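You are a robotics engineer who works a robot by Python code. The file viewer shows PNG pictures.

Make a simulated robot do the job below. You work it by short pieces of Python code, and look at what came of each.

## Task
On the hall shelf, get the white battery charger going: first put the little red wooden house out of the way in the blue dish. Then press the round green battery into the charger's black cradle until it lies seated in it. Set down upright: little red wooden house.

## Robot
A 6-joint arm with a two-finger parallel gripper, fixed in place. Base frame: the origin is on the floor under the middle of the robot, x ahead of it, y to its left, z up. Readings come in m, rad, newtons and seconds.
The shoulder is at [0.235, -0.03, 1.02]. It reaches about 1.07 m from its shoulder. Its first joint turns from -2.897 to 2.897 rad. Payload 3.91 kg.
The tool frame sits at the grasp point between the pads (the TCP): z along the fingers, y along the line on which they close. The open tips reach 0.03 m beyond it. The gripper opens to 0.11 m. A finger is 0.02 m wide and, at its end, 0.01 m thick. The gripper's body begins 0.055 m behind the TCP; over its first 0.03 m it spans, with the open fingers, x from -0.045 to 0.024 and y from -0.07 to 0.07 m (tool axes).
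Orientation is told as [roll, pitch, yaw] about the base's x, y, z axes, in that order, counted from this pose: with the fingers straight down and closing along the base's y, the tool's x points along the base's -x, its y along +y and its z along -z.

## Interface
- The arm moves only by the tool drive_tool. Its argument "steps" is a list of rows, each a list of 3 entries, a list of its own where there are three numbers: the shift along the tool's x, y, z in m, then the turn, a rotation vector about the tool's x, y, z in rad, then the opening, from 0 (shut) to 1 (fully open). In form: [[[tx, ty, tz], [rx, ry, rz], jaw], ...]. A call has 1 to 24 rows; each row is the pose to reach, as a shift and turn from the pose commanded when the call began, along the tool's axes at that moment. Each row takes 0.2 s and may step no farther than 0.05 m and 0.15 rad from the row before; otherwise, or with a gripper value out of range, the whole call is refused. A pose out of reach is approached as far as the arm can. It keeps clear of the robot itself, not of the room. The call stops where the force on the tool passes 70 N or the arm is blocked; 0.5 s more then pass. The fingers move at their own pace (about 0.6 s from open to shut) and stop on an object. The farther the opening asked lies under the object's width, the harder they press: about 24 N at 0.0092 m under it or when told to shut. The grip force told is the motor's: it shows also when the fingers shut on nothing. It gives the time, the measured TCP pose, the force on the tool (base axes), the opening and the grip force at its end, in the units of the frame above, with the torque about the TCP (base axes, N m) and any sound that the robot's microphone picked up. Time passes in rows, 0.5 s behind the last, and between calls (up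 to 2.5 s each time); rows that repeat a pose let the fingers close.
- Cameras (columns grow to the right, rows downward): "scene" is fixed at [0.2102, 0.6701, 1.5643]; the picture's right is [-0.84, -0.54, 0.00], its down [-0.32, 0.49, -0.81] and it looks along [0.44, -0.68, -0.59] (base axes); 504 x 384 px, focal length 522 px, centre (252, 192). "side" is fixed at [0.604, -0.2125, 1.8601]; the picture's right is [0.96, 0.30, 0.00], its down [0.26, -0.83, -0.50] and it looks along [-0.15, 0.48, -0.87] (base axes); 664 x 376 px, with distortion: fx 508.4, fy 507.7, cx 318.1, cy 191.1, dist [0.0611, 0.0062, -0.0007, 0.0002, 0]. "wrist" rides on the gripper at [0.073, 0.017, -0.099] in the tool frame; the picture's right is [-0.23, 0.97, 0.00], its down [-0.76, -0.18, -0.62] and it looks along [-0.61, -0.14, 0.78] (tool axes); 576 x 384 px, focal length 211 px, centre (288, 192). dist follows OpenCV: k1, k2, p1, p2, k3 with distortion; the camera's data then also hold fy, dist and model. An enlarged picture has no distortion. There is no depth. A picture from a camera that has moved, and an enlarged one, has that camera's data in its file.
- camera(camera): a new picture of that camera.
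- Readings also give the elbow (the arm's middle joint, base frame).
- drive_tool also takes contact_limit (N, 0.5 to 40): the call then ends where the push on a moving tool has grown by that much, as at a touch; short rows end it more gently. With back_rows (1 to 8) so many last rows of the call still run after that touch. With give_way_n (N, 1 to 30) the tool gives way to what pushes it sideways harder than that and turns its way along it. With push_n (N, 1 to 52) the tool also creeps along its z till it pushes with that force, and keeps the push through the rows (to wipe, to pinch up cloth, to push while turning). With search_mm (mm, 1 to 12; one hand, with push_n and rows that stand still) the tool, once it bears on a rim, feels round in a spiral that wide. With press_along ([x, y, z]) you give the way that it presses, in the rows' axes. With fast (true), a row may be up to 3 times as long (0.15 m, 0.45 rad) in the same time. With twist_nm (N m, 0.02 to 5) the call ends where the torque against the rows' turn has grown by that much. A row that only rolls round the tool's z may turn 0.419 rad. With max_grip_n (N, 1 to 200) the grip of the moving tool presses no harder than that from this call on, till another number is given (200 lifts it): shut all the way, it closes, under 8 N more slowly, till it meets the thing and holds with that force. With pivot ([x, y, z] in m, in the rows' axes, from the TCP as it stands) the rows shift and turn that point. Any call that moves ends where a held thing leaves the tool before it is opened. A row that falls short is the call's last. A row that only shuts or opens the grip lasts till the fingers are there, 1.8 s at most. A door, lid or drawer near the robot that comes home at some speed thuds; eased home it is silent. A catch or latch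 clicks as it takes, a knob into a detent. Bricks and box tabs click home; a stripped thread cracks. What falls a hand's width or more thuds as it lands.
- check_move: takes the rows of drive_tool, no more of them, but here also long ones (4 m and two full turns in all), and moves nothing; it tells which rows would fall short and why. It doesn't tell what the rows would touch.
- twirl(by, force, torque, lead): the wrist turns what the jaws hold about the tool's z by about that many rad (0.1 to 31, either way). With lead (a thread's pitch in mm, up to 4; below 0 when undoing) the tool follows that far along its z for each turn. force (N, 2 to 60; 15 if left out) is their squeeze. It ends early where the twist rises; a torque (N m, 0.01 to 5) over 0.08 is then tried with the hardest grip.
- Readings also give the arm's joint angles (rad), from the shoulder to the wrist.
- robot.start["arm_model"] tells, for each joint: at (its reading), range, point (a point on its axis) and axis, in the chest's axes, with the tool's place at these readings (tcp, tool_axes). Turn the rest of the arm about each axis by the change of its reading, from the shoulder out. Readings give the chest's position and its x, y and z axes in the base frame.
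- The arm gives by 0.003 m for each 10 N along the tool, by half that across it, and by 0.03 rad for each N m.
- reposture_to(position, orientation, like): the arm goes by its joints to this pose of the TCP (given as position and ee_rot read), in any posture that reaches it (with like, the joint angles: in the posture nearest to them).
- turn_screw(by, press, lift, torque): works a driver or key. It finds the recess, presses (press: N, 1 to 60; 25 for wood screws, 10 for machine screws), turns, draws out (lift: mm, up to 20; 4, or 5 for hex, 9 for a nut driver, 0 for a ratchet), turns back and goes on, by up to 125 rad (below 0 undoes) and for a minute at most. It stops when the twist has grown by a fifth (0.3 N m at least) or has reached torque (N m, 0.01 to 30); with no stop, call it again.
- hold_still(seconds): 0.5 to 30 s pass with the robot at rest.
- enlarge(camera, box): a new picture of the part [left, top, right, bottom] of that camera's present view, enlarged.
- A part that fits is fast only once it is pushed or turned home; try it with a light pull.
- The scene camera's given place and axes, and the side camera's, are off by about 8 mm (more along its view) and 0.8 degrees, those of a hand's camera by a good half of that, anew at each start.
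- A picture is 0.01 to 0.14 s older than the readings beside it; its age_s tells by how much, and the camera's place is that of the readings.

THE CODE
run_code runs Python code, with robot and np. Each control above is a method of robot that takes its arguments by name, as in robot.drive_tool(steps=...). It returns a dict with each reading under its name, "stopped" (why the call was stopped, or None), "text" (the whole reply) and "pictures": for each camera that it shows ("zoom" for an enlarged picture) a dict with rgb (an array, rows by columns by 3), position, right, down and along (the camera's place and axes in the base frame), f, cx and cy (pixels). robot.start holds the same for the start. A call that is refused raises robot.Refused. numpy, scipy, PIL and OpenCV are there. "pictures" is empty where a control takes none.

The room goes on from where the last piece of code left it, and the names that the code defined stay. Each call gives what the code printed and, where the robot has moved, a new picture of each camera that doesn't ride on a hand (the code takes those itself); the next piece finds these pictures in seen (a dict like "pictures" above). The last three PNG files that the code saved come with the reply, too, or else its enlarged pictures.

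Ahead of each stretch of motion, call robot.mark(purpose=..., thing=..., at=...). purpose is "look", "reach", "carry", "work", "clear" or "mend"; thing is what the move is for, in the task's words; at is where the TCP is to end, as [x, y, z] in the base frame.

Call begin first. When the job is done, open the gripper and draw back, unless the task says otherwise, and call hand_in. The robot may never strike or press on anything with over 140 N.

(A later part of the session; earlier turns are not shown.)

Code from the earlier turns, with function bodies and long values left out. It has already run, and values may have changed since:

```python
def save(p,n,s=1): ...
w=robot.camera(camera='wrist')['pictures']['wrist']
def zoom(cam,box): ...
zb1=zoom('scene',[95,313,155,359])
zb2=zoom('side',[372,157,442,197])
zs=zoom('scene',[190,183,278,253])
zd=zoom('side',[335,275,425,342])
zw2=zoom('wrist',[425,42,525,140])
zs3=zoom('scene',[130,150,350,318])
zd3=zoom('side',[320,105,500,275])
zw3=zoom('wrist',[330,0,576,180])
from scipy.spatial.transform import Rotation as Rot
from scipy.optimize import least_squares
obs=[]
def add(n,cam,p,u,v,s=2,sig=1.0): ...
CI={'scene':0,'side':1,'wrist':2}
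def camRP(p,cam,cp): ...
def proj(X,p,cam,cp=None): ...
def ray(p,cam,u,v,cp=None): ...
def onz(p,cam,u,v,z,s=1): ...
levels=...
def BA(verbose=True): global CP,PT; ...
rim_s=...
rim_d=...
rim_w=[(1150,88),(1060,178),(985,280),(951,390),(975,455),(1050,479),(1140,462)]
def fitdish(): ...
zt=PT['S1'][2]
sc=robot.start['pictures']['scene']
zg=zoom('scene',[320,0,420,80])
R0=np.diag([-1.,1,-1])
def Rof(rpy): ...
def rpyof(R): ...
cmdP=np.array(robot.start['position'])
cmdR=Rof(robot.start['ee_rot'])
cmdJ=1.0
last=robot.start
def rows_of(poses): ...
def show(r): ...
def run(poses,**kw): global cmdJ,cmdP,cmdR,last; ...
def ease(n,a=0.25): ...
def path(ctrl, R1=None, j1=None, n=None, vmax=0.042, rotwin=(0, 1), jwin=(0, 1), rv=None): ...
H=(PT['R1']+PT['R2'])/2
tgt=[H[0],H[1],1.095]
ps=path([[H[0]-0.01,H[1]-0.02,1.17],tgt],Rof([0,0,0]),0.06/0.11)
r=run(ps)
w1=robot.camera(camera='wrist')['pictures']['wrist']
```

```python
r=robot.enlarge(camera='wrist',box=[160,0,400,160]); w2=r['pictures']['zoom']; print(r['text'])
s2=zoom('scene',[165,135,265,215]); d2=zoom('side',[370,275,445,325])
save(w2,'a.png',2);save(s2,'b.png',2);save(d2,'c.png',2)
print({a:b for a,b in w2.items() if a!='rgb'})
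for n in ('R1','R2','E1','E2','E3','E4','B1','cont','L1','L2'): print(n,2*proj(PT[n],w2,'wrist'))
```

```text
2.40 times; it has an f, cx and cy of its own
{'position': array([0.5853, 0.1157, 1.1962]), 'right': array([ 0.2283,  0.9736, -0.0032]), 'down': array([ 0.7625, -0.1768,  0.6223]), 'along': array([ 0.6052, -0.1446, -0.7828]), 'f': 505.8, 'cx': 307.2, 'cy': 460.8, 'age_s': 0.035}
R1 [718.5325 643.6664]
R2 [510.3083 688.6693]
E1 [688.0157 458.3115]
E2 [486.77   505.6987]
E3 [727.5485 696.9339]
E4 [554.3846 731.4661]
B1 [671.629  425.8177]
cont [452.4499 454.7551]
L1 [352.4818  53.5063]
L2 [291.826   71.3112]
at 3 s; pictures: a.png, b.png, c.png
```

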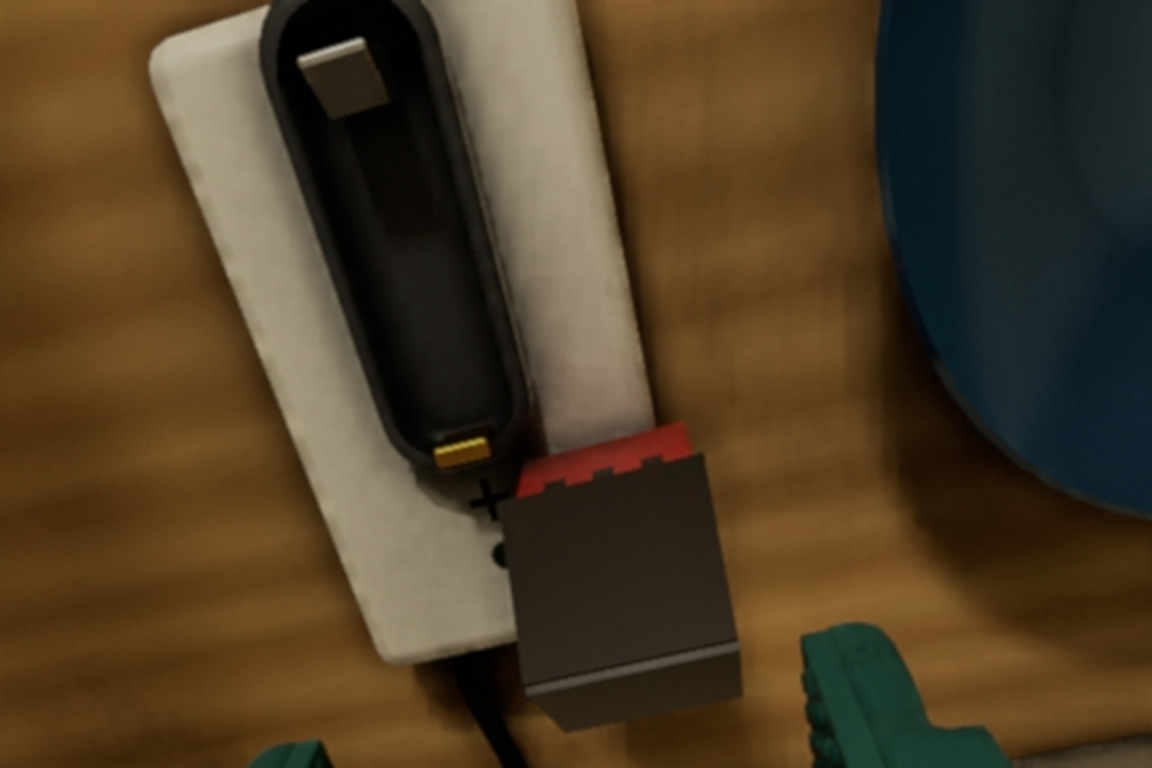

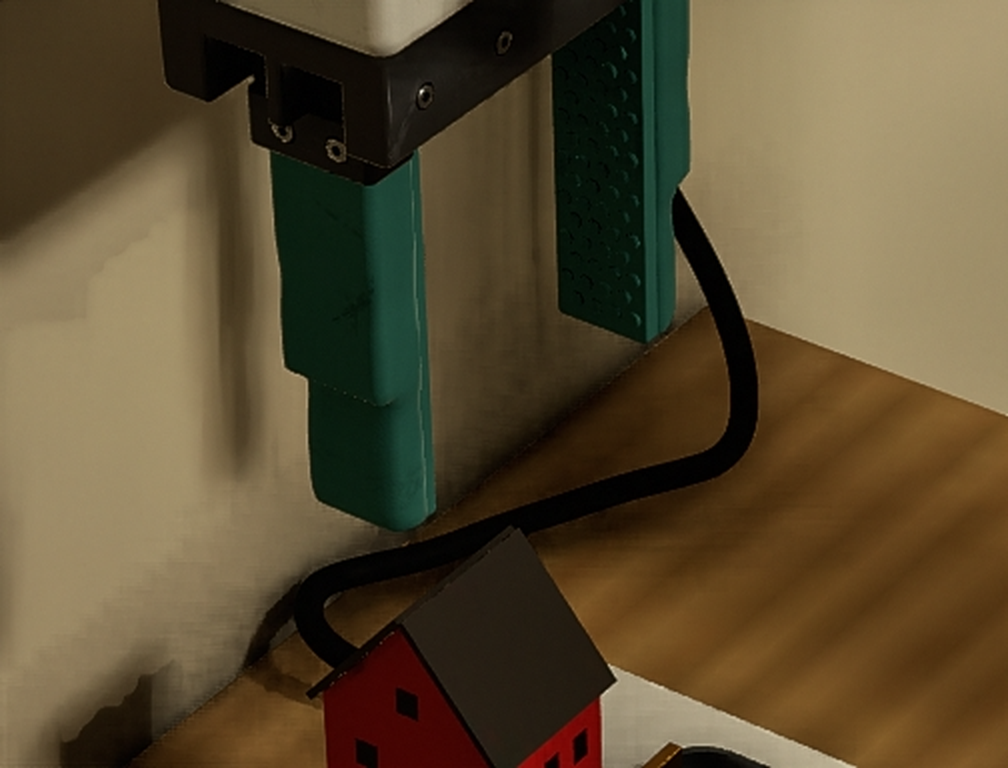

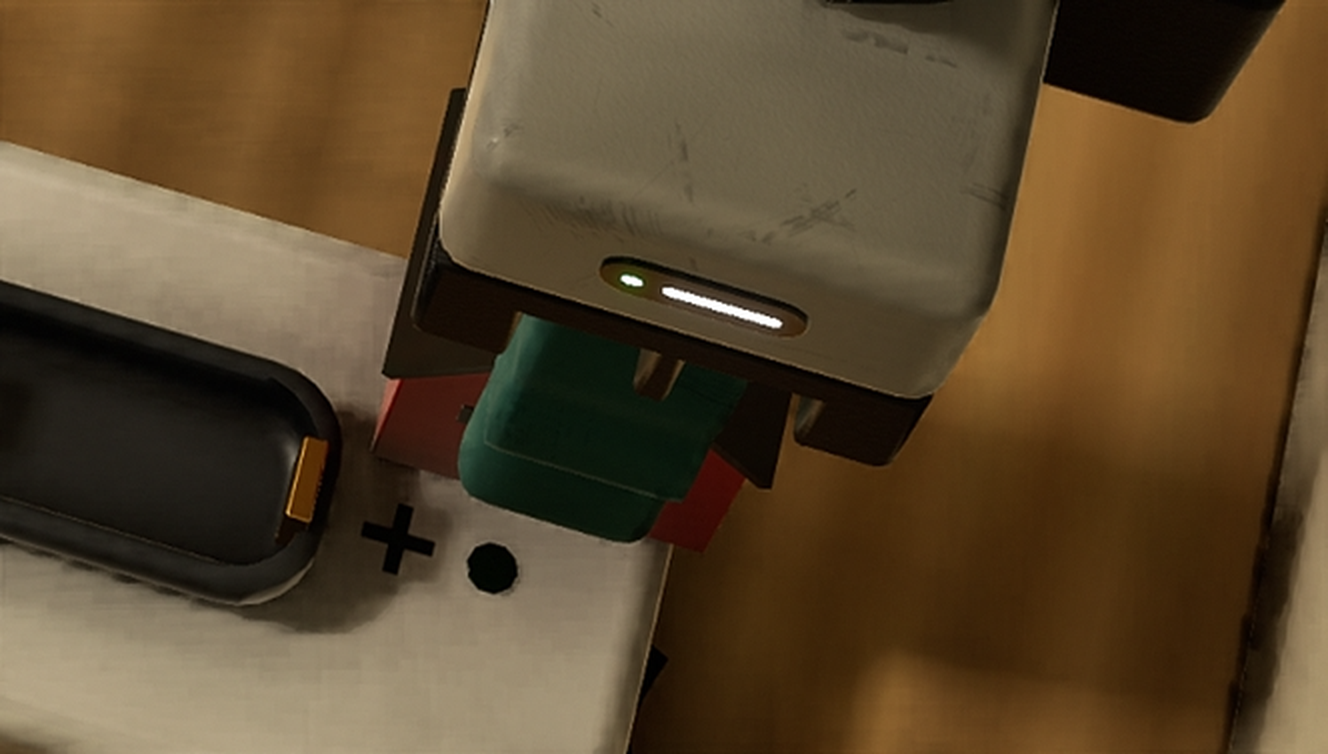

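```python
print(r.keys())
am=robot.start['arm_model']
def orth(R):
    U,_,Vt=np.linalg.svd(R);return U@Vt
def camR(p): return orth(np.array([p['right'],p['down'],p['along']]).T)
Rt0=orth(np.array(am['tool_axes']).T);Pt0=np.array(am['tcp'])+np.array(robot.start['chest position'])
Rtc=Rt0.T@camR(w);Ptc=Rt0.T@(w['position']-Pt0);print(Ptc)
def toolpose(p):
    R=camR(p)@Rtc.T; return p['position']-R@Ptc,R
T0=toolpose(w);T1=toolpose(w2);print(T1[0],rpyof(T1[1]),cmdP)
for n,c in [('R1',(738,643)),('R2',(526,690)),('E1',(703,454)),('E2',(499,502)),('E3',(742,695)),('E4',(566,732)),('B1',(685,421)),('B2',(525,461)),('cont',(462,453)),('L1',(362,40)),('L2',(299,59)),('plus',(489,499))]:
    add(n,'wrist',w2,*c)
tobs=[] # name, cam, pic, u,v, sig, T, width
def addt(n,cam,p,u,v,s,T,wd,sig=1.0): tobs.append((n,cam,p,u/s,v/s,sig,T,wd))
for n,c in [('f--',(398,320)),('f-+',(467,334)),('A',(422,73)),('B',(457,50))]: addt(n,'scene',zg,*c,1.5,T0,.1101,2)
for n,c in [('f--',(560,312)),('f-+',(646,344)),('f++',(435,511)),('A',(425,96)),('B',(504,42))]: addt(n,'scene',s2,*c,2,T1,.0612,1.5)
for n,c in [('f--',(306,277)),('f-+',(287,243)),('f++',(555,185)),('f+-',(555,229)),('A',(702,375)),('B',(535,397)),('C',(211,438)),('D',(102,451))]: addt(n,'wrist',w,*c,1.5,T0,.1101,.8)
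for n,c in [('f--',(476,358)),('f-+',(453,309)),('f++',(655,266)),('A',(935,501)),('B',(714,528)),('C',(281,584)),('D',(136,602))]: addt(n,'wrist',w1,*c,2,T1,.0612,.8)
# tool params: half width, tip z, pad offset, screw x, screw z, yA, yB
TP0=np.array([.01,.03,0,.024,-.065,.055,.03]);TPs=np.array([.001,.0007,.001,.002,.02,.02,.02])
def tpt(n,tp,wd):
    if n[0]=='f':
        sy=1 if n[1]=='+' else -1;sx=1 if n[2]=='+' else -1
        return np.array([sx*tp[0],sy*(wd/2+tp[2]),tp[1]])
    return np.array([tp[3],{'A':tp[5],'B':tp[6],'C':-tp[6],'D':-tp[5]}[n],tp[4]])
def BA(verbose=True):
    global CP,PT,TP
    names=sorted(set(o[0] for o in obs)); ix={n:i for i,n in enumerate(names)}
    def res(x):
        cp=x[:18].reshape(3,6);tp=x[18:25];X=x[25:].reshape(-1,3);r=[]
        for n,cam,p,u,v,s in obs: r+=list((proj(X[ix[n]],p,cam,cp)-[u,v])/s)
        for n,cam,p,u,v,s,T,wd in tobs: r+=list((proj(T[0]+T[1]@tpt(n,tp,wd),p,cam,cp)-[u,v])/s)
        r+=list((tp-TP0)/TPs)
        for i,k in enumerate((1,1,0.55)):
            r+=list(cp[i,:3]/(np.array([.005,.005,.009])*k))+list(cp[i,3:]/(0.009*k))
        for L in levels:
            z=np.array([X[ix[n],2] for n in L]); r+=list((z-z.mean())/0.0004)
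        a=X[ix['S3']]-X[ix['S1']];b=X[ix['S4']]-X[ix['S2']]; r+=list((a-b)/0.002)
        return np.array(r)
    x0=np.r_[CP.ravel(),TP0,np.concatenate([PT.get(n,[.6,.1,.98]) for n in names])]
    s=least_squares(res,x0,x_scale=0.001,loss='soft_l1',f_scale=2)
    CP=s.x[:18].reshape(3,6);TP=s.x[18:25];PT={n:s.x[25:].reshape(-1,3)[ix[n]] for n in names}
    C=np.sqrt(np.diag(np.linalg.inv(s.jac.T@s.jac)))[25:].reshape(-1,3)
    if verbose:
        print(CP,TP, s.cost)
        for n in names: print(n,PT[n],C[ix[n]])
        r=res(s.x)
        for i,o in enumerate(obs+tobs):
            if np.hypot(*r[2*i:2*i+2])>1.8: print('res',o[0],o[1],r[2*i:2*i+2])
BA();dish=fitdish()
```

```text
dict_keys(['stopped', 'text', '2.40 times; it has an f, cx and cy of its own', 'pictures'])
[ 0.0725  0.0168 -0.1001]
[0.6578 0.0984 1.0961] [-0.0046  0.0005 -0.0009] [0.6576 0.0985 1.095 ]
[[-0.001   0.0044 -0.0103  0.001   0.0007 -0.0146]
 [ 0.001  -0.0001  0.0089 -0.0012  0.0023 -0.0027]
 [ 0.0044 -0.0013  0.0138 -0.0076  0.009  -0.002 ]] [ 0.0096  0.0297  0.001   0.0238 -0.0646  0.0453  0.0248] 30.06226479242901
B1 [0.6427 0.1214 0.9737] [0.0004 0.0003 0.001 ]
B2 [0.6427 0.0899 0.9736] [0.0004 0.0003 0.001 ]
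B4 [0.6822 0.0901 0.9735] [0.0005 0.0004 0.001 ]
E1 [0.6404 0.1231 1.0073] [0.0004 0.0003 0.0009]
E2 [0.6405 0.0881 1.0069] [0.0004 0.0003 0.0009]
E3 [0.685  0.1231 1.0067] [0.0004 0.0003 0.0009]
E4 [0.685  0.0883 1.0067] [0.0005 0.0003 0.001 ]
L1 [0.5789 0.0851 0.993 ] [0.0004 0.0003 0.0009]
L2 [0.5788 0.0756 0.993 ] [0.0004 0.0003 0.0009]
R1 [0.6624 0.1229 1.0326] [0.0004 0.0003 0.0009]
R2 [0.6628 0.0881 1.0323] [0.0004 0.0003 0.0009]
S1 [ 0.5103 -0.0992  0.9487] [0.0008 0.0007 0.0014]
S2 [ 0.7471 -0.0986  0.9487] [0.0014 0.001  0.0014]
S3 [0.5091 0.5    0.9487] [0.0015 0.0023 0.0015]
S4 [0.7469 0.5009 0.9487] [0.0014 0.0024 0.0015]
cont [0.6359 0.0805 0.9857] [0.0004 0.0003 0.001 ]
led [0.6593 0.0806 0.9736] [0.0005 0.0004 0.001 ]
nub [0.5931 0.3697 0.9572] [0.0008 0.0006 0.0014]
plus [0.6479 0.0806 0.9738] [0.0004 0.0003 0.001 ]
s1 [0.6425 0.1144 0.9961] [0.0005 0.0004 0.0009]
s2 [0.6425 0.1056 0.9962] [0.0005 0.0004 0.0009]
s3 [0.6426 0.0967 0.9962] [0.0005 0.0004 0.0009]
w1 [0.6527 0.0895 0.9971] [0.0005 0.0006 0.0013]
w2 [0.6628 0.0897 1.0128] [0.0005 0.0006 0.0013]
w3 [0.6727 0.0896 0.9969] [0.0005 0.0006 0.0014]
w4 [0.6727 0.0896 0.983 ] [0.0005 0.0006 0.0014]
res E1 wrist [-0.9858 -1.5295]
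res E2 wrist [-0.2104 -2.0142]
dish [0.6068 0.2328 0.9853 0.0748] 0.0022676260969395623
at 3 s; pictures: none, as the robot has not moved
```

```python
H=(PT['R1']+PT['R2'])/2
robot.mark(purpose='reach',thing='little red wooden house',at=[float(H[0]),float(H[1]),1.024])
ps=path([[H[0],H[1],1.07],[H[0],H[1],1.024]],n=5)
ps.append((ps[-1][0],ps[-1][1],0.0))
r=run(ps,max_grip_n=14)
w3=robot.camera(camera='wrist')['pictures']['wrist'];save(w3,'c.png',2)
s3=zoom('scene',[175,160,285,250]);save(s3,'b.png',2)
T3=toolpose(w3);print(T3[0],rpyof(T3[1]))
```

```text
{'time': 6.0, 'stopped': None, 'position': [0.6635, 0.1046, 1.0239], 'ee_rot': [-0.001, 0.004, -0.002], 'force': [-0.1, -0.2, -0.3], 'torque': [-0.01, -0.01, 0.03], 'grip_width': 0.0316, 'grasp_force': 14.1, 'joint angles': [-0.304, 0.079, 0.0, 2.11, -0.002, 0.956, 0.307]}
["joints allow a turn about the tool's z of: [2.618, -3.316]"]
[0.6627 0.1039 1.0243] [-0.0027  0.0022 -0.0014]
at 6 s; pictures: scene, side, c.png, b.png
```

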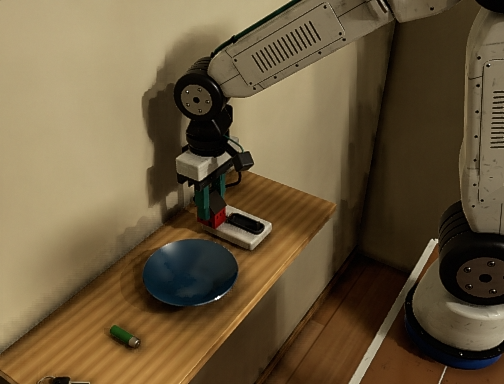

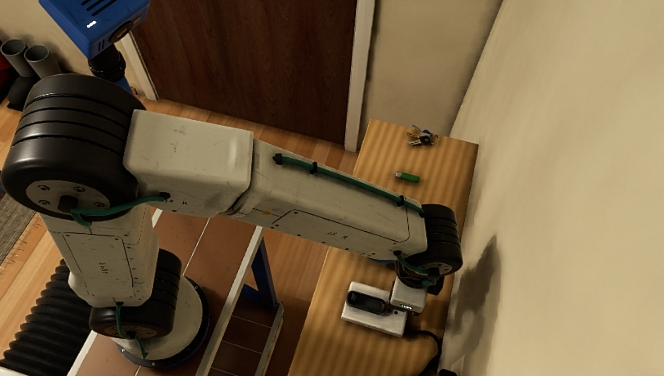

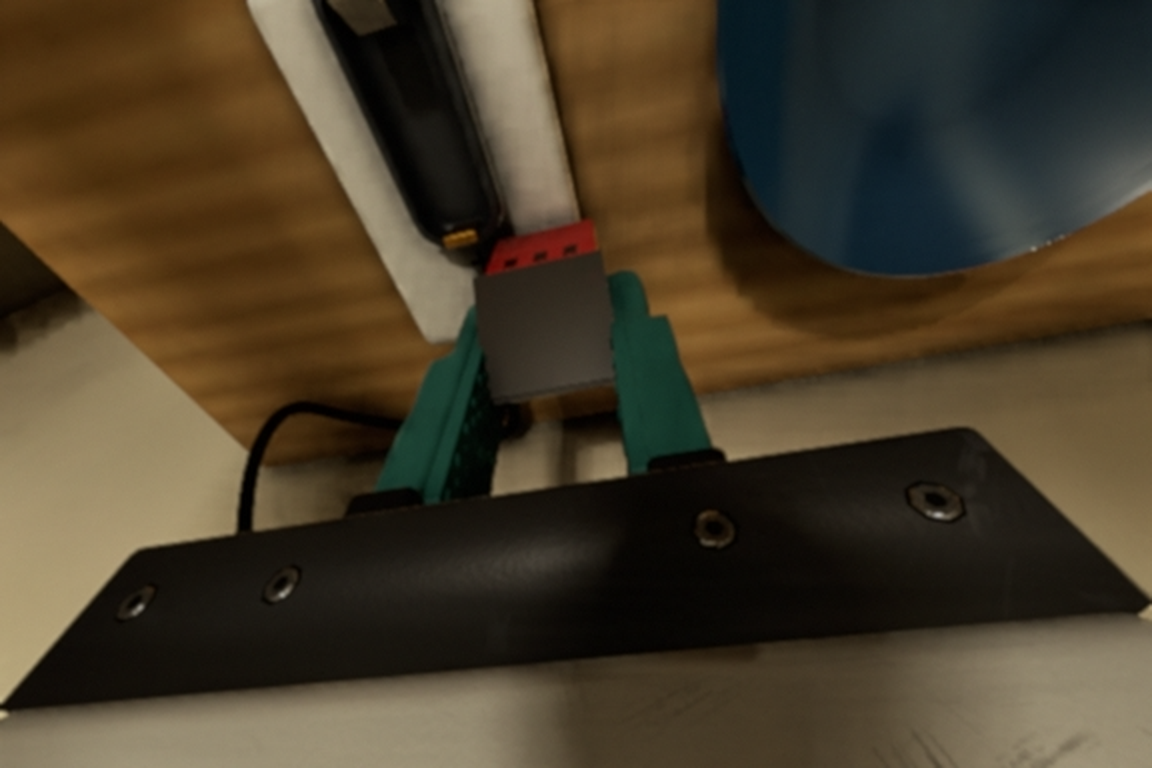

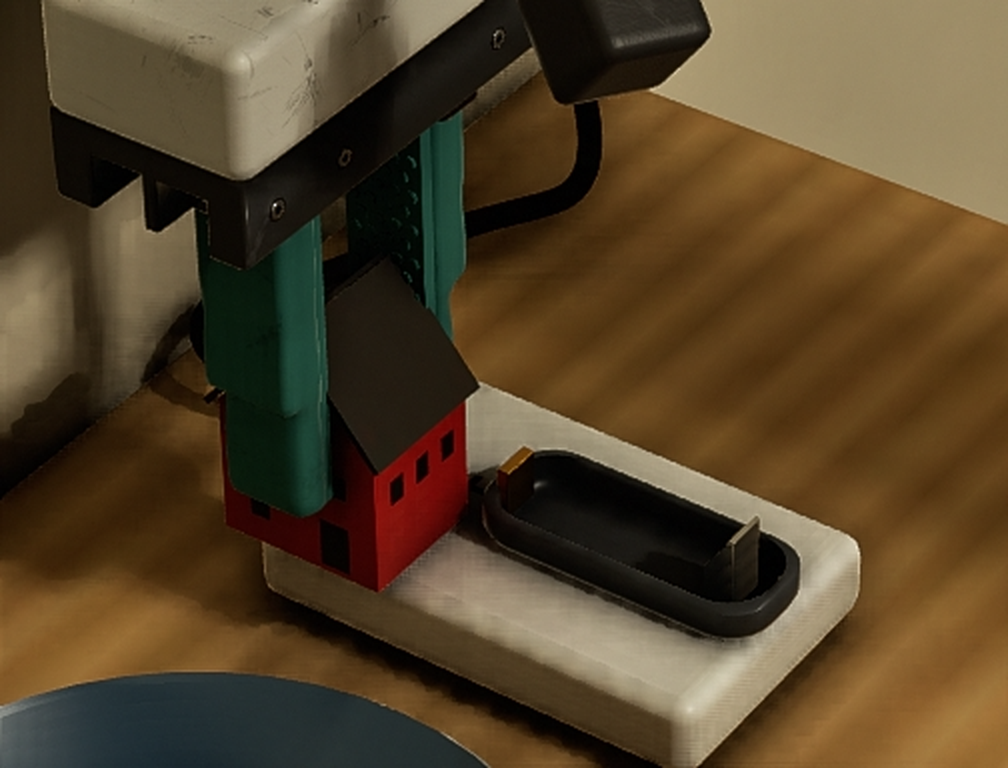

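```python
w4=zoom('wrist',[130,0,340,140]); save(w4,'a.png',2)
robot.mark(purpose='carry',thing='little red wooden house',at=[float(dish[0]),float(dish[1]),1.004])
ps=path([[H[0],H[1],1.078],[dish[0],dish[1],1.078],[dish[0],dish[1],1.018]],n=11)
r=run(ps)
if not r['stopped']:
    ps=[(np.array([dish[0],dish[1],z]),cmdR,0.0) for z in np.arange(1.015,0.9965,-0.003)]
    r=run(ps,contact_limit=2.5)
w5=robot.camera(camera='wrist')['pictures']['wrist'];save(w5,'c.png',2)
s5=zoom('scene',[130,205,260,310]);save(s5,'b.png',2)
```

```text
{'time': 8.5, 'stopped': None, 'position': [0.606, 0.2325, 1.0179], 'ee_rot': [-0.003, 0.004, -0.002], 'force': [-0.7, -0.9, -0.2], 'torque': [-0.03, -0.01, -0.02], 'grip_width': 0.0316, 'grasp_force': 14.2, 'joint angles': [-0.614, 0.101, 0.0, 2.101, 0.0, 0.944, 0.618]}
["joints allow a turn about the tool's z of: [2.269, -3.491]"]
{'time': 10.3, 'stopped': "stopped in row 7: the force on the tool changed by as much as was asked; the commanded pose now lies on the row's line, as far along as the tool got", 'position': [0.6073, 0.2316, 1.0045], 'ee_rot': [-0.001, 0.004, -0.002], 'force': [-0.2, -0.5, 1.2], 'torque': [0.01, 0.0, 0.0], 'grip_width': 0.0316, 'grasp_force': 14.1, 'joint angles': [-0.614, 0.119, 0.0, 2.115, 0.0, 0.911, 0.616]}
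["joints allow a turn about the tool's z of: [2.269, -3.491]", "stopped in row 7: the force on the tool changed by as much as was asked; the commanded pose now lies on the row's line, as far along as the tool got"]
at 10 s; pictures: scene, side, a.png, c.png, b.png
```

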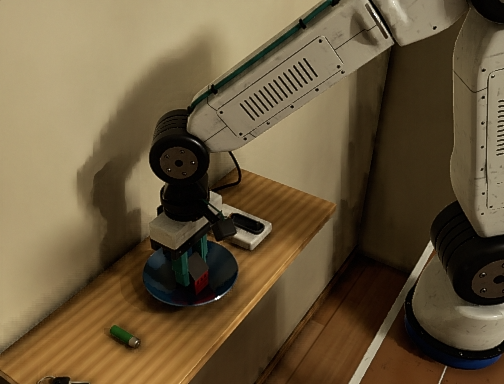

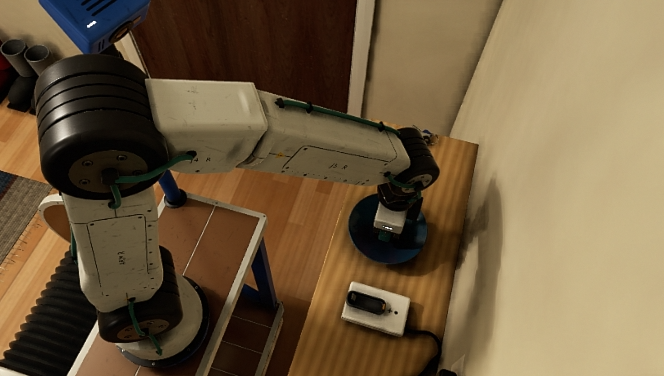

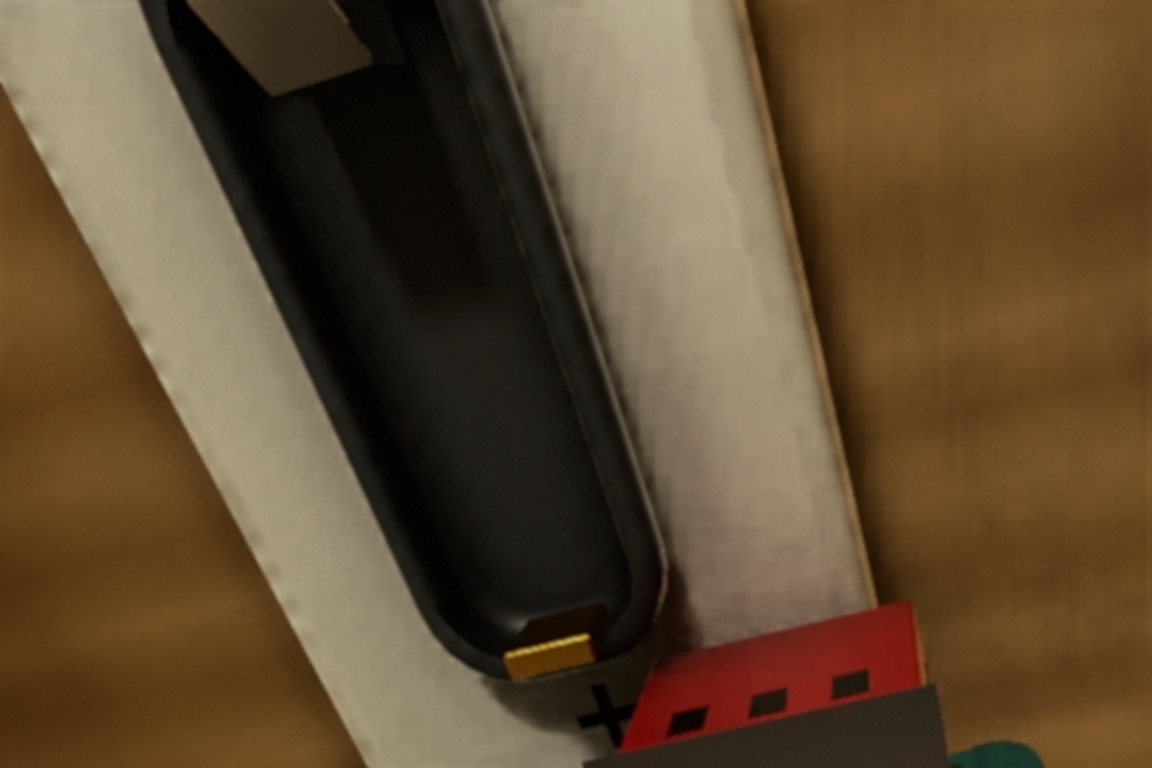

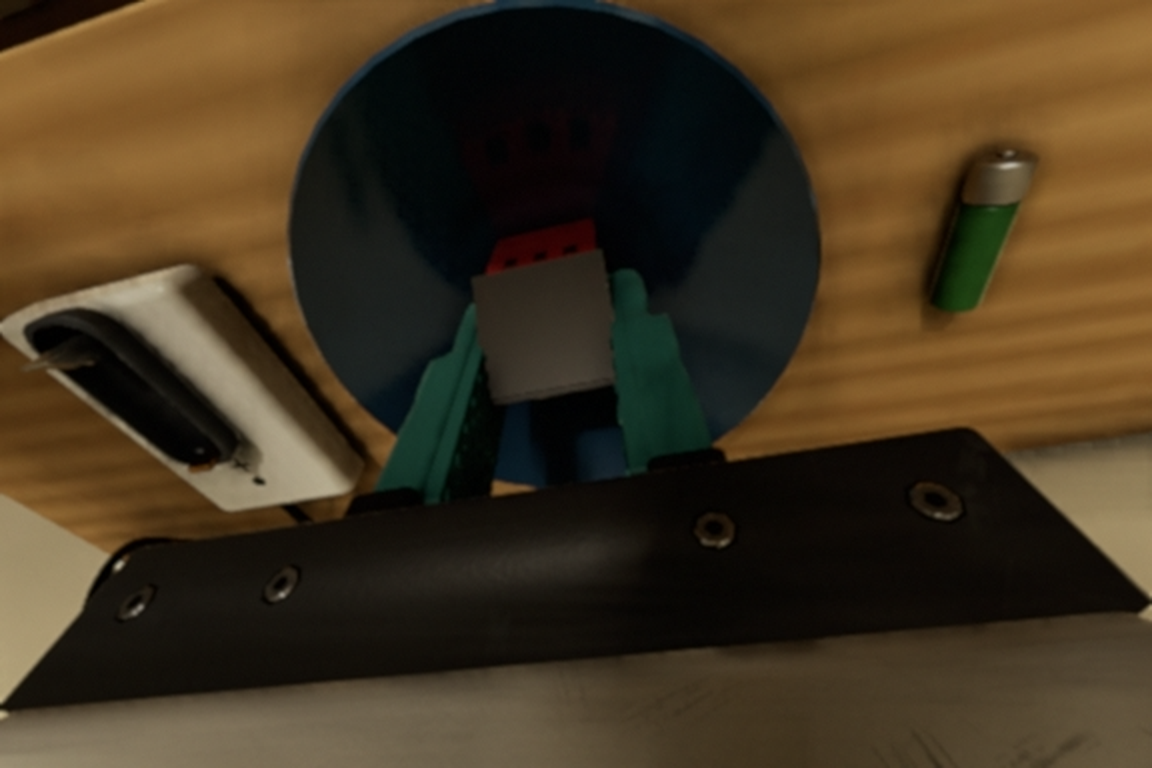

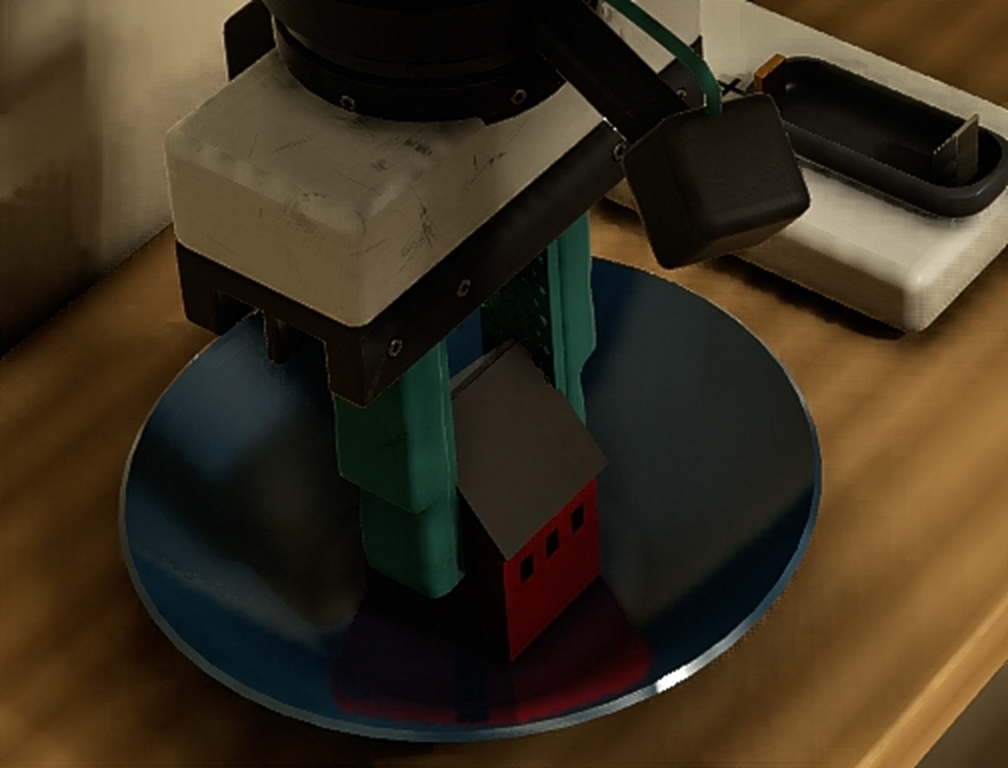

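```python
def saveg(p,n,s=2,g=0.6):
    a=(np.array(p['rgb'])/255.)**g*255
    save({'rgb':a},n,s)
w6=zoom('wrist',[0,130,170,260]); w7=zoom('wrist',[440,65,560,165]); d6=zoom('side',[340,282,402,322])
saveg(w6,'a.png');saveg(w7,'b.png',2,0.8);saveg(d6,'c.png')
T5=toolpose(w5);print(T5[0],rpyof(T5[1]),toolpose(w6)[0],toolpose(w7)[0])
for n in ('cont','L1','L2','plus','led'): print(n,2*proj(PT[n],w6,'wrist'),2*proj(PT[n],d6,'side'),2*proj(PT[n],w4,'wrist'))
print(2*proj(PT['nub'],w7,'wrist'))
```

```text
[0.6063 0.2309 1.0044] [-0.0035  0.0024 -0.0028] [0.6063 0.2309 1.0044] [0.6063 0.2309 1.0044]
cont [599.0182 622.7097] [903.9307 463.5932] [556.9467 656.2557]
L1 [146.1251 308.302 ] [324.2644 213.3072] [300.0043 -61.565 ]
L2 [ 69.0419 324.6691] [295.8322 308.8529] [185.5661 -24.62  ]
plus [718.9644 609.8782] [1014.4339  539.0445] [614.0972 714.4874]
led [772.8118 657.2904] [1133.7808  575.625 ] [645.1648 795.583 ]
[651.4857  70.1536]
at 10 s; pictures: a.png, b.png, c.png
```

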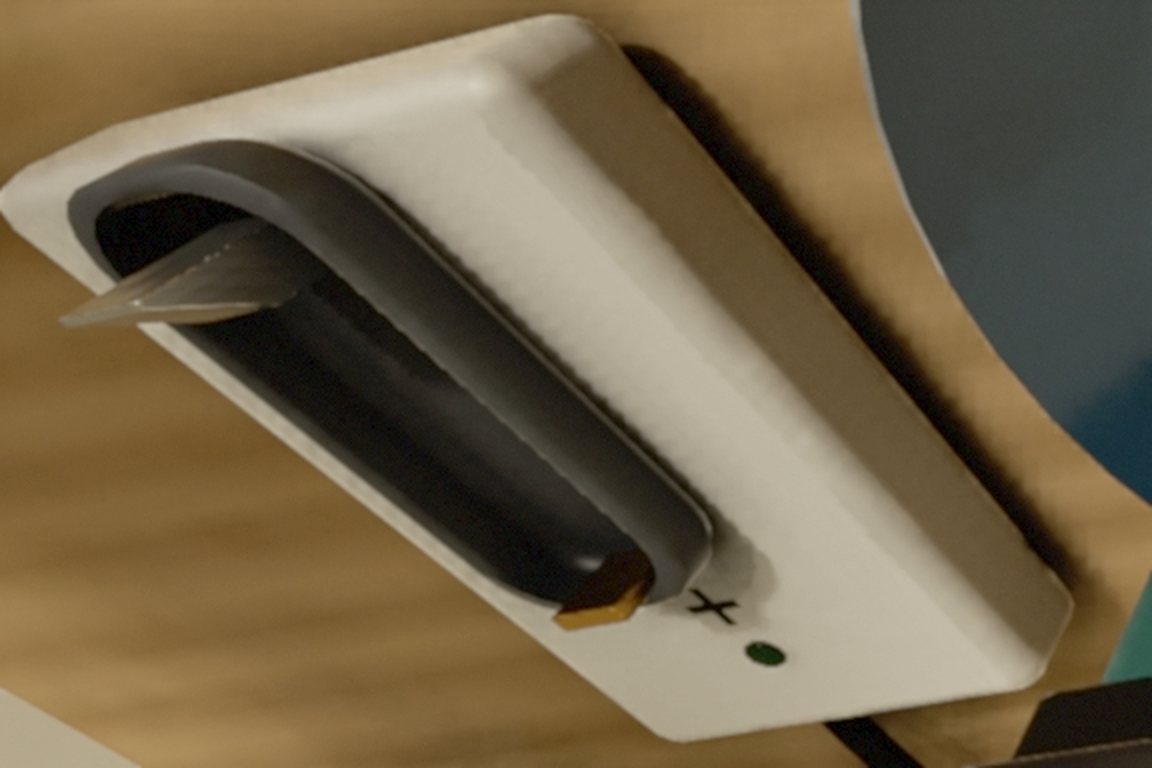

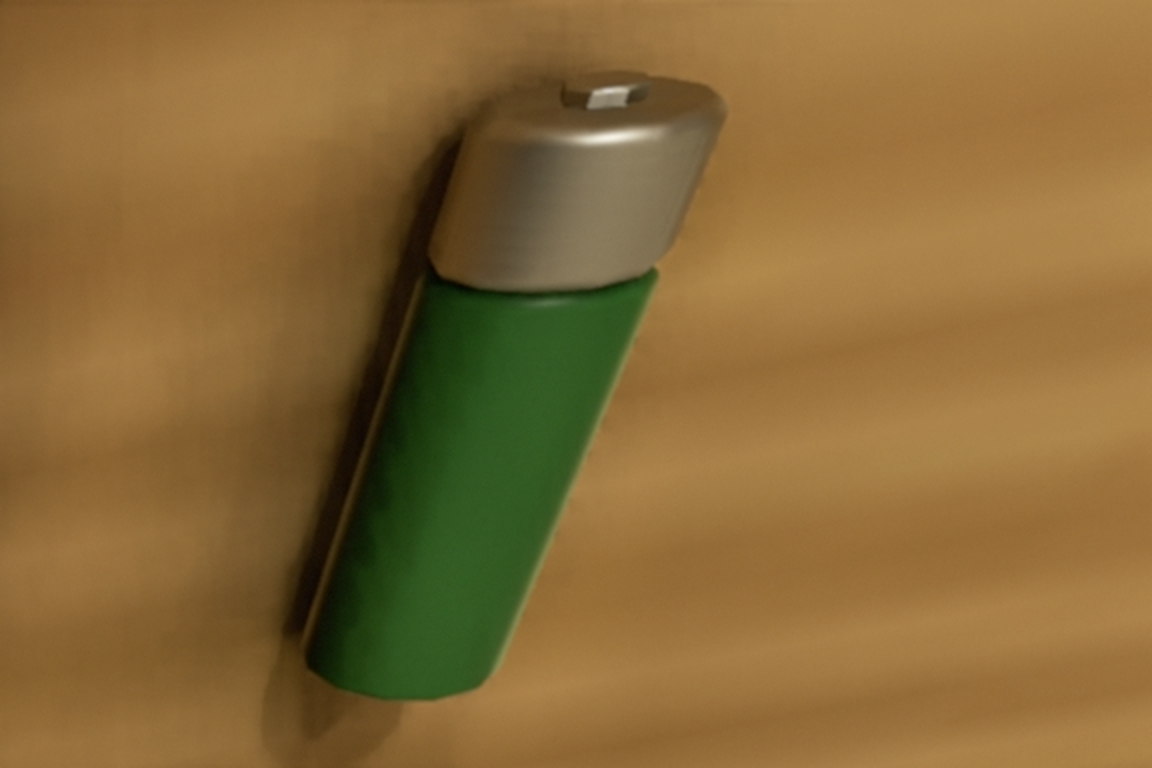

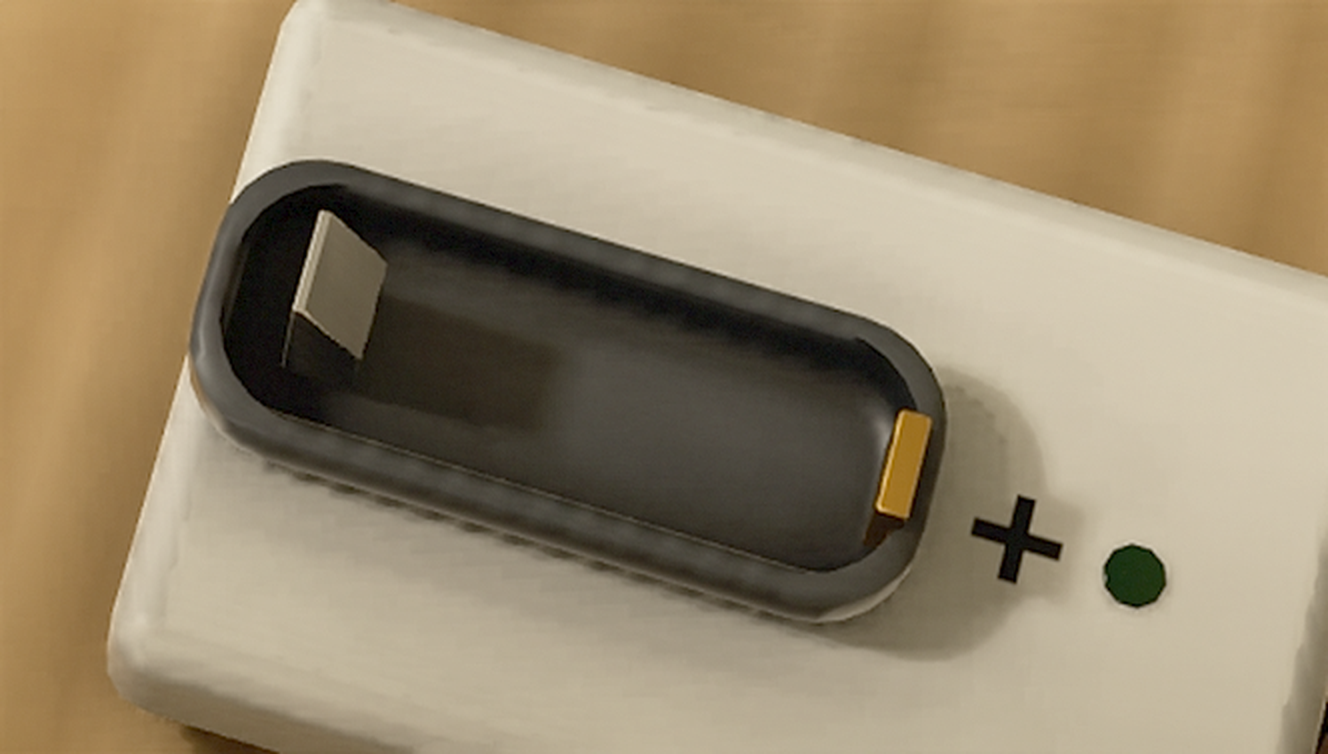

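```python
for n,L in {'K1':[(d6,'side',387,263),(w2,'wrist',389,101),(w4,'wrist',372,63),(w6,'wrist',282,305),(zs,'scene',720,470)],
 'K2':[(d6,'side',361,360),(w2,'wrist',332,119),(w4,'wrist',276,96)],
 'C1':[(d6,'side',901,409),(w4,'wrist',589,634),(w6,'wrist',624,597),(zs,'scene',465,356)],
 'C2':[(d6,'side',875,511),(w4,'wrist',504,654),(w6,'wrist',555,616),(zs,'scene',498,328)],
 'L1':[(w6,'wrist',132,304)],'L2':[(w6,'wrist',62,321)],'plus':[(w6,'wrist',712,607),(w4,'wrist',608,716)],'led':[(w6,'wrist',765,654)],
 'cont':[(w4,'wrist',549,657),(w6,'wrist',596,614)],'nub':[(w7,'wrist',608,81)]}.items():
    for p,c,u,v in L: add(n,c,p,u,v,2,1.5)
for n,c in [('A',(278,209)),('B',(346,158)),('C',(499,38))]: addt(n,'scene',s3,*c,2,T3,.0316,1.5)
for n,c in [('A',(395,347)),('B',(464,288)),('C',(620,152))]: addt(n,'scene',s5,*c,2,T5,.0316,1.5)
levels+= [['K1','K2'],['C1','C2','cont']]
BA()
# battery silhouette fit
sil=[(zb2,'side',1.5,[(445,216),(670,273),(420,311),(645,368)]),(zb1,'scene',1.5,[(265,151),(490,290),(197,260),(415,395)]),(w7,'wrist',2,[(423,285),(304,650),(657,278),(500,665)])]
def bres(x):
    a=np.array([.62,x[0],x[1]]);d=np.array([np.cos(x[2]),np.sin(x[2]),0]);o=[]
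    for p,c,s,L in sil:
        for u,v in L:
            P,e=ray(p,c,u/s,v/s);n=np.cross(d,e);n/=np.linalg.norm(n);o.append(abs((P-a)@n)-x[3])
    return np.array(o)
sb=least_squares(bres,[.368,.957,0,.008]);print('battery',sb.x,sb.fun)
def online(p,c,u,v,s,a,d):
    P,e=ray(p,c,u/s,v/s);t=np.linalg.lstsq(np.array([d,-e]).T,P-a,rcond=None)[0];return a+d*t[0]
a=np.array([.62,sb.x[0],sb.x[1]]);d=np.array([np.cos(sb.x[2]),np.sin(sb.x[2]),0])
print([onz(zb2,'side',u,v,sb.x[1],1.5) for u,v in [(328,238),(679,277),(655,370)]])
# cradle rim: inner top edges
for z in (0.978,0.980,0.982,0.984):
    print(z,'side -y inner',onz(d6,'side',550,498,z,2)[1],'side +y inner',onz(d6,'side',600,262,z,2)[1],'wrist6 +y inner',onz(w6,'wrist',470,397,z,2)[1],'w4 +y inner',onz(w4,'wrist',535,290,z,2)[1],'scene +y inner',onz(zs,'scene',600,467,z,2)[1])
```

```text
[[-0.0004  0.005  -0.009   0.0016  0.0002 -0.0158]
 [ 0.0007 -0.0054  0.0119 -0.008   0.0027 -0.0024]
 [ 0.0045 -0.0016  0.0137 -0.0093  0.0089 -0.0039]] [ 0.0096  0.0298  0.001   0.0237 -0.0644  0.0457  0.025 ] 58.99396258836518
B1 [0.6426 0.1211 0.9736] [0.0004 0.0003 0.0009]
B2 [0.6427 0.0895 0.9735] [0.0004 0.0003 0.0009]
B4 [0.6821 0.0897 0.9736] [0.0005 0.0004 0.001 ]
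C1 [0.6344 0.085  0.9853] [0.0004 0.0003 0.0009]
C2 [0.6344 0.075  0.9855] [0.0004 0.0003 0.0009]
E1 [0.6403 0.1228 1.0072] [0.0004 0.0003 0.0009]
E2 [0.6404 0.0879 1.0068] [0.0004 0.0003 0.0009]
E3 [0.6848 0.1228 1.0066] [0.0004 0.0003 0.0009]
E4 [0.6849 0.0882 1.0066] [0.0004 0.0003 0.0009]
K1 [0.5856 0.0845 0.9843] [0.0004 0.0003 0.0009]
K2 [0.5858 0.0752 0.9842] [0.0004 0.0003 0.0009]
L1 [0.5787 0.0846 0.9932] [0.0004 0.0003 0.0009]
L2 [0.5787 0.0752 0.9931] [0.0004 0.0003 0.0008]
R1 [0.6623 0.1227 1.0325] [0.0004 0.0003 0.0009]
R2 [0.6627 0.0879 1.0322] [0.0004 0.0003 0.0009]
S1 [ 0.5106 -0.0997  0.9488] [0.0007 0.0007 0.0013]
S2 [ 0.7471 -0.0988  0.9488] [0.0013 0.0009 0.0014]
S3 [0.5097 0.4963 0.9488] [0.0012 0.0017 0.0014]
S4 [0.7467 0.4974 0.9488] [0.0012 0.0017 0.0014]
cont [0.6358 0.0801 0.9855] [0.0004 0.0002 0.0009]
led [0.659  0.08   0.9738] [0.0004 0.0003 0.0009]
nub [0.5936 0.3682 0.9555] [0.0004 0.0003 0.0009]
plus [0.6478 0.0801 0.9739] [0.0004 0.0003 0.0009]
s1 [0.6423 0.114  0.996 ] [0.0004 0.0003 0.0009]
s2 [0.6423 0.1053 0.9961] [0.0004 0.0003 0.0009]
s3 [0.6425 0.0964 0.9961] [0.0004 0.0003 0.0009]
w1 [0.6526 0.0892 0.9969] [0.0004 0.0006 0.0013]
w2 [0.6626 0.0895 1.0126] [0.0005 0.0005 0.0012]
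w3 [0.6725 0.0893 0.9968] [0.0005 0.0006 0.0013]
w4 [0.6725 0.0892 0.983 ] [0.0005 0.0006 0.0013]
res E1 side [ 1.7903 -0.7605]
res S1 scene [1.7587 0.4723]
res C1 wrist [-0.6291  2.7078]
res L1 wrist [2.5054 0.8354]
battery [0.3684 0.9558 0.006  0.007 ] [ 0.0003  0.0003 -0.0001 -0.0002  0.0001 -0.0001 -0.0001 -0.0001  0.0001
  0.0002 -0.0003 -0.0002]
[array([0.5933, 0.3682, 0.9558]), array([0.6436, 0.377 , 0.9558]), array([0.6435, 0.3605, 0.9558])]
0.978 side -y inner 0.06972474500245954 side +y inner 0.09287627789065664 wrist6 +y inner 0.08464251796650824 w4 +y inner 0.08963127568442139 scene +y inner 0.08798788109942524
0.98 side -y inner 0.06910302626172318 side +y inner 0.09220161242999733 wrist6 +y inner 0.08753686597351029 w4 +y inner 0.09013720230683345 scene +y inner 0.08999920307810794
0.982 side -y inner 0.06848130752098683 side +y inner 0.09152694696933802 wrist6 +y inner 0.09043121398051235 w4 +y inner 0.09064312892924548 scene +y inner 0.09201052505679064
0.984 side -y inner 0.06785958878025042 side +y inner 0.09085228150867877 wrist6 +y inner 0.0933255619875144 w4 +y inner 0.09114905555165752 scene +y inner 0.09402184703547334
at 10 s; pictures: none, as the robot has not moved
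```

```python
cmdR=Rof([-0.0015,0.003,-0.0015]);cmdP=np.array([0.6068,0.2315,1.0045])
robot.mark(purpose='clear',thing='little red wooden house',at=[0.6068,0.2315,1.06])
r=run([(cmdP,cmdR,0.052/0.11)])
G=np.array([0.6245,0.3684,0.9822])
ps=path([[0.6068,0.2315,1.06],[0.6068,0.2315,1.088],[G[0],G[1],1.088],[G[0],G[1],1.02],G],Rof([0,0,0.004]),0.04/0.11,n=13,jwin=(0.45,0.8))
print(np.array([p[0] for p in ps]))
robot.mark(purpose='reach',thing='round green battery',at=G.tolist())
r=run(ps)
w8=zoom('wrist',[180,70,380,210]);save(w8,'a.png',2)
s8=zoom('scene',[85,300,165,361]);save(s8,'b.png',2)
s9=zoom('scene',[130,215,260,310]);save(s9,'c.png',1.5)
T8=toolpose(w8);print(T8[0],rpyof(T8[1]))
```

```text
{'time': 10.9, 'stopped': None, 'position': [0.6074, 0.2316, 1.0043], 'ee_rot': [-0.001, 0.004, -0.002], 'force': [0.1, 0.2, 0.8], 'torque': [-0.01, 0.03, -0.01], 'grip_width': 0.0526, 'grasp_force': 0.1, 'joint angles': [-0.614, 0.119, 0.0, 2.115, 0.0, 0.911, 0.616]}
['mean force: [-0.27, -0.11, 0.78]', "joints allow a turn about the tool's z of: [2.269, -3.491]"]
[[0.6068 0.2315 1.0099]
 [0.6068 0.2315 1.0247]
 [0.6068 0.2315 1.0489]
 [0.6071 0.2336 1.0785]
 [0.6108 0.2623 1.0865]
 [0.6147 0.2924 1.088 ]
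 [0.6186 0.3226 1.0869]
 [0.6223 0.3516 1.0793]
 [0.6245 0.3683 1.0559]
 [0.6245 0.3684 1.0257]
 [0.6245 0.3684 1.0018]
 [0.6245 0.3684 0.9873]
 [0.6245 0.3684 0.9822]]
{'time': 13.9, 'stopped': None, 'position': [0.6242, 0.3709, 0.9815], 'ee_rot': [0.001, -0.002, 0.004], 'force': [-0.5, 0.0, -0.4], 'torque': [0.01, 0.01, 0.0], 'grip_width': 0.0415, 'grasp_force': 0.1, 'joint angles': [-0.799, 0.351, 0.0, 1.855, -0.002, 0.932, 0.796]}
["joints allow a turn about the tool's z of: [2.094, -3.665]"]
[0.6245 0.3695 0.9824] [-0.002 -0.004  0.003]
at 14 s; pictures: scene, side, a.png, b.png, c.png
```

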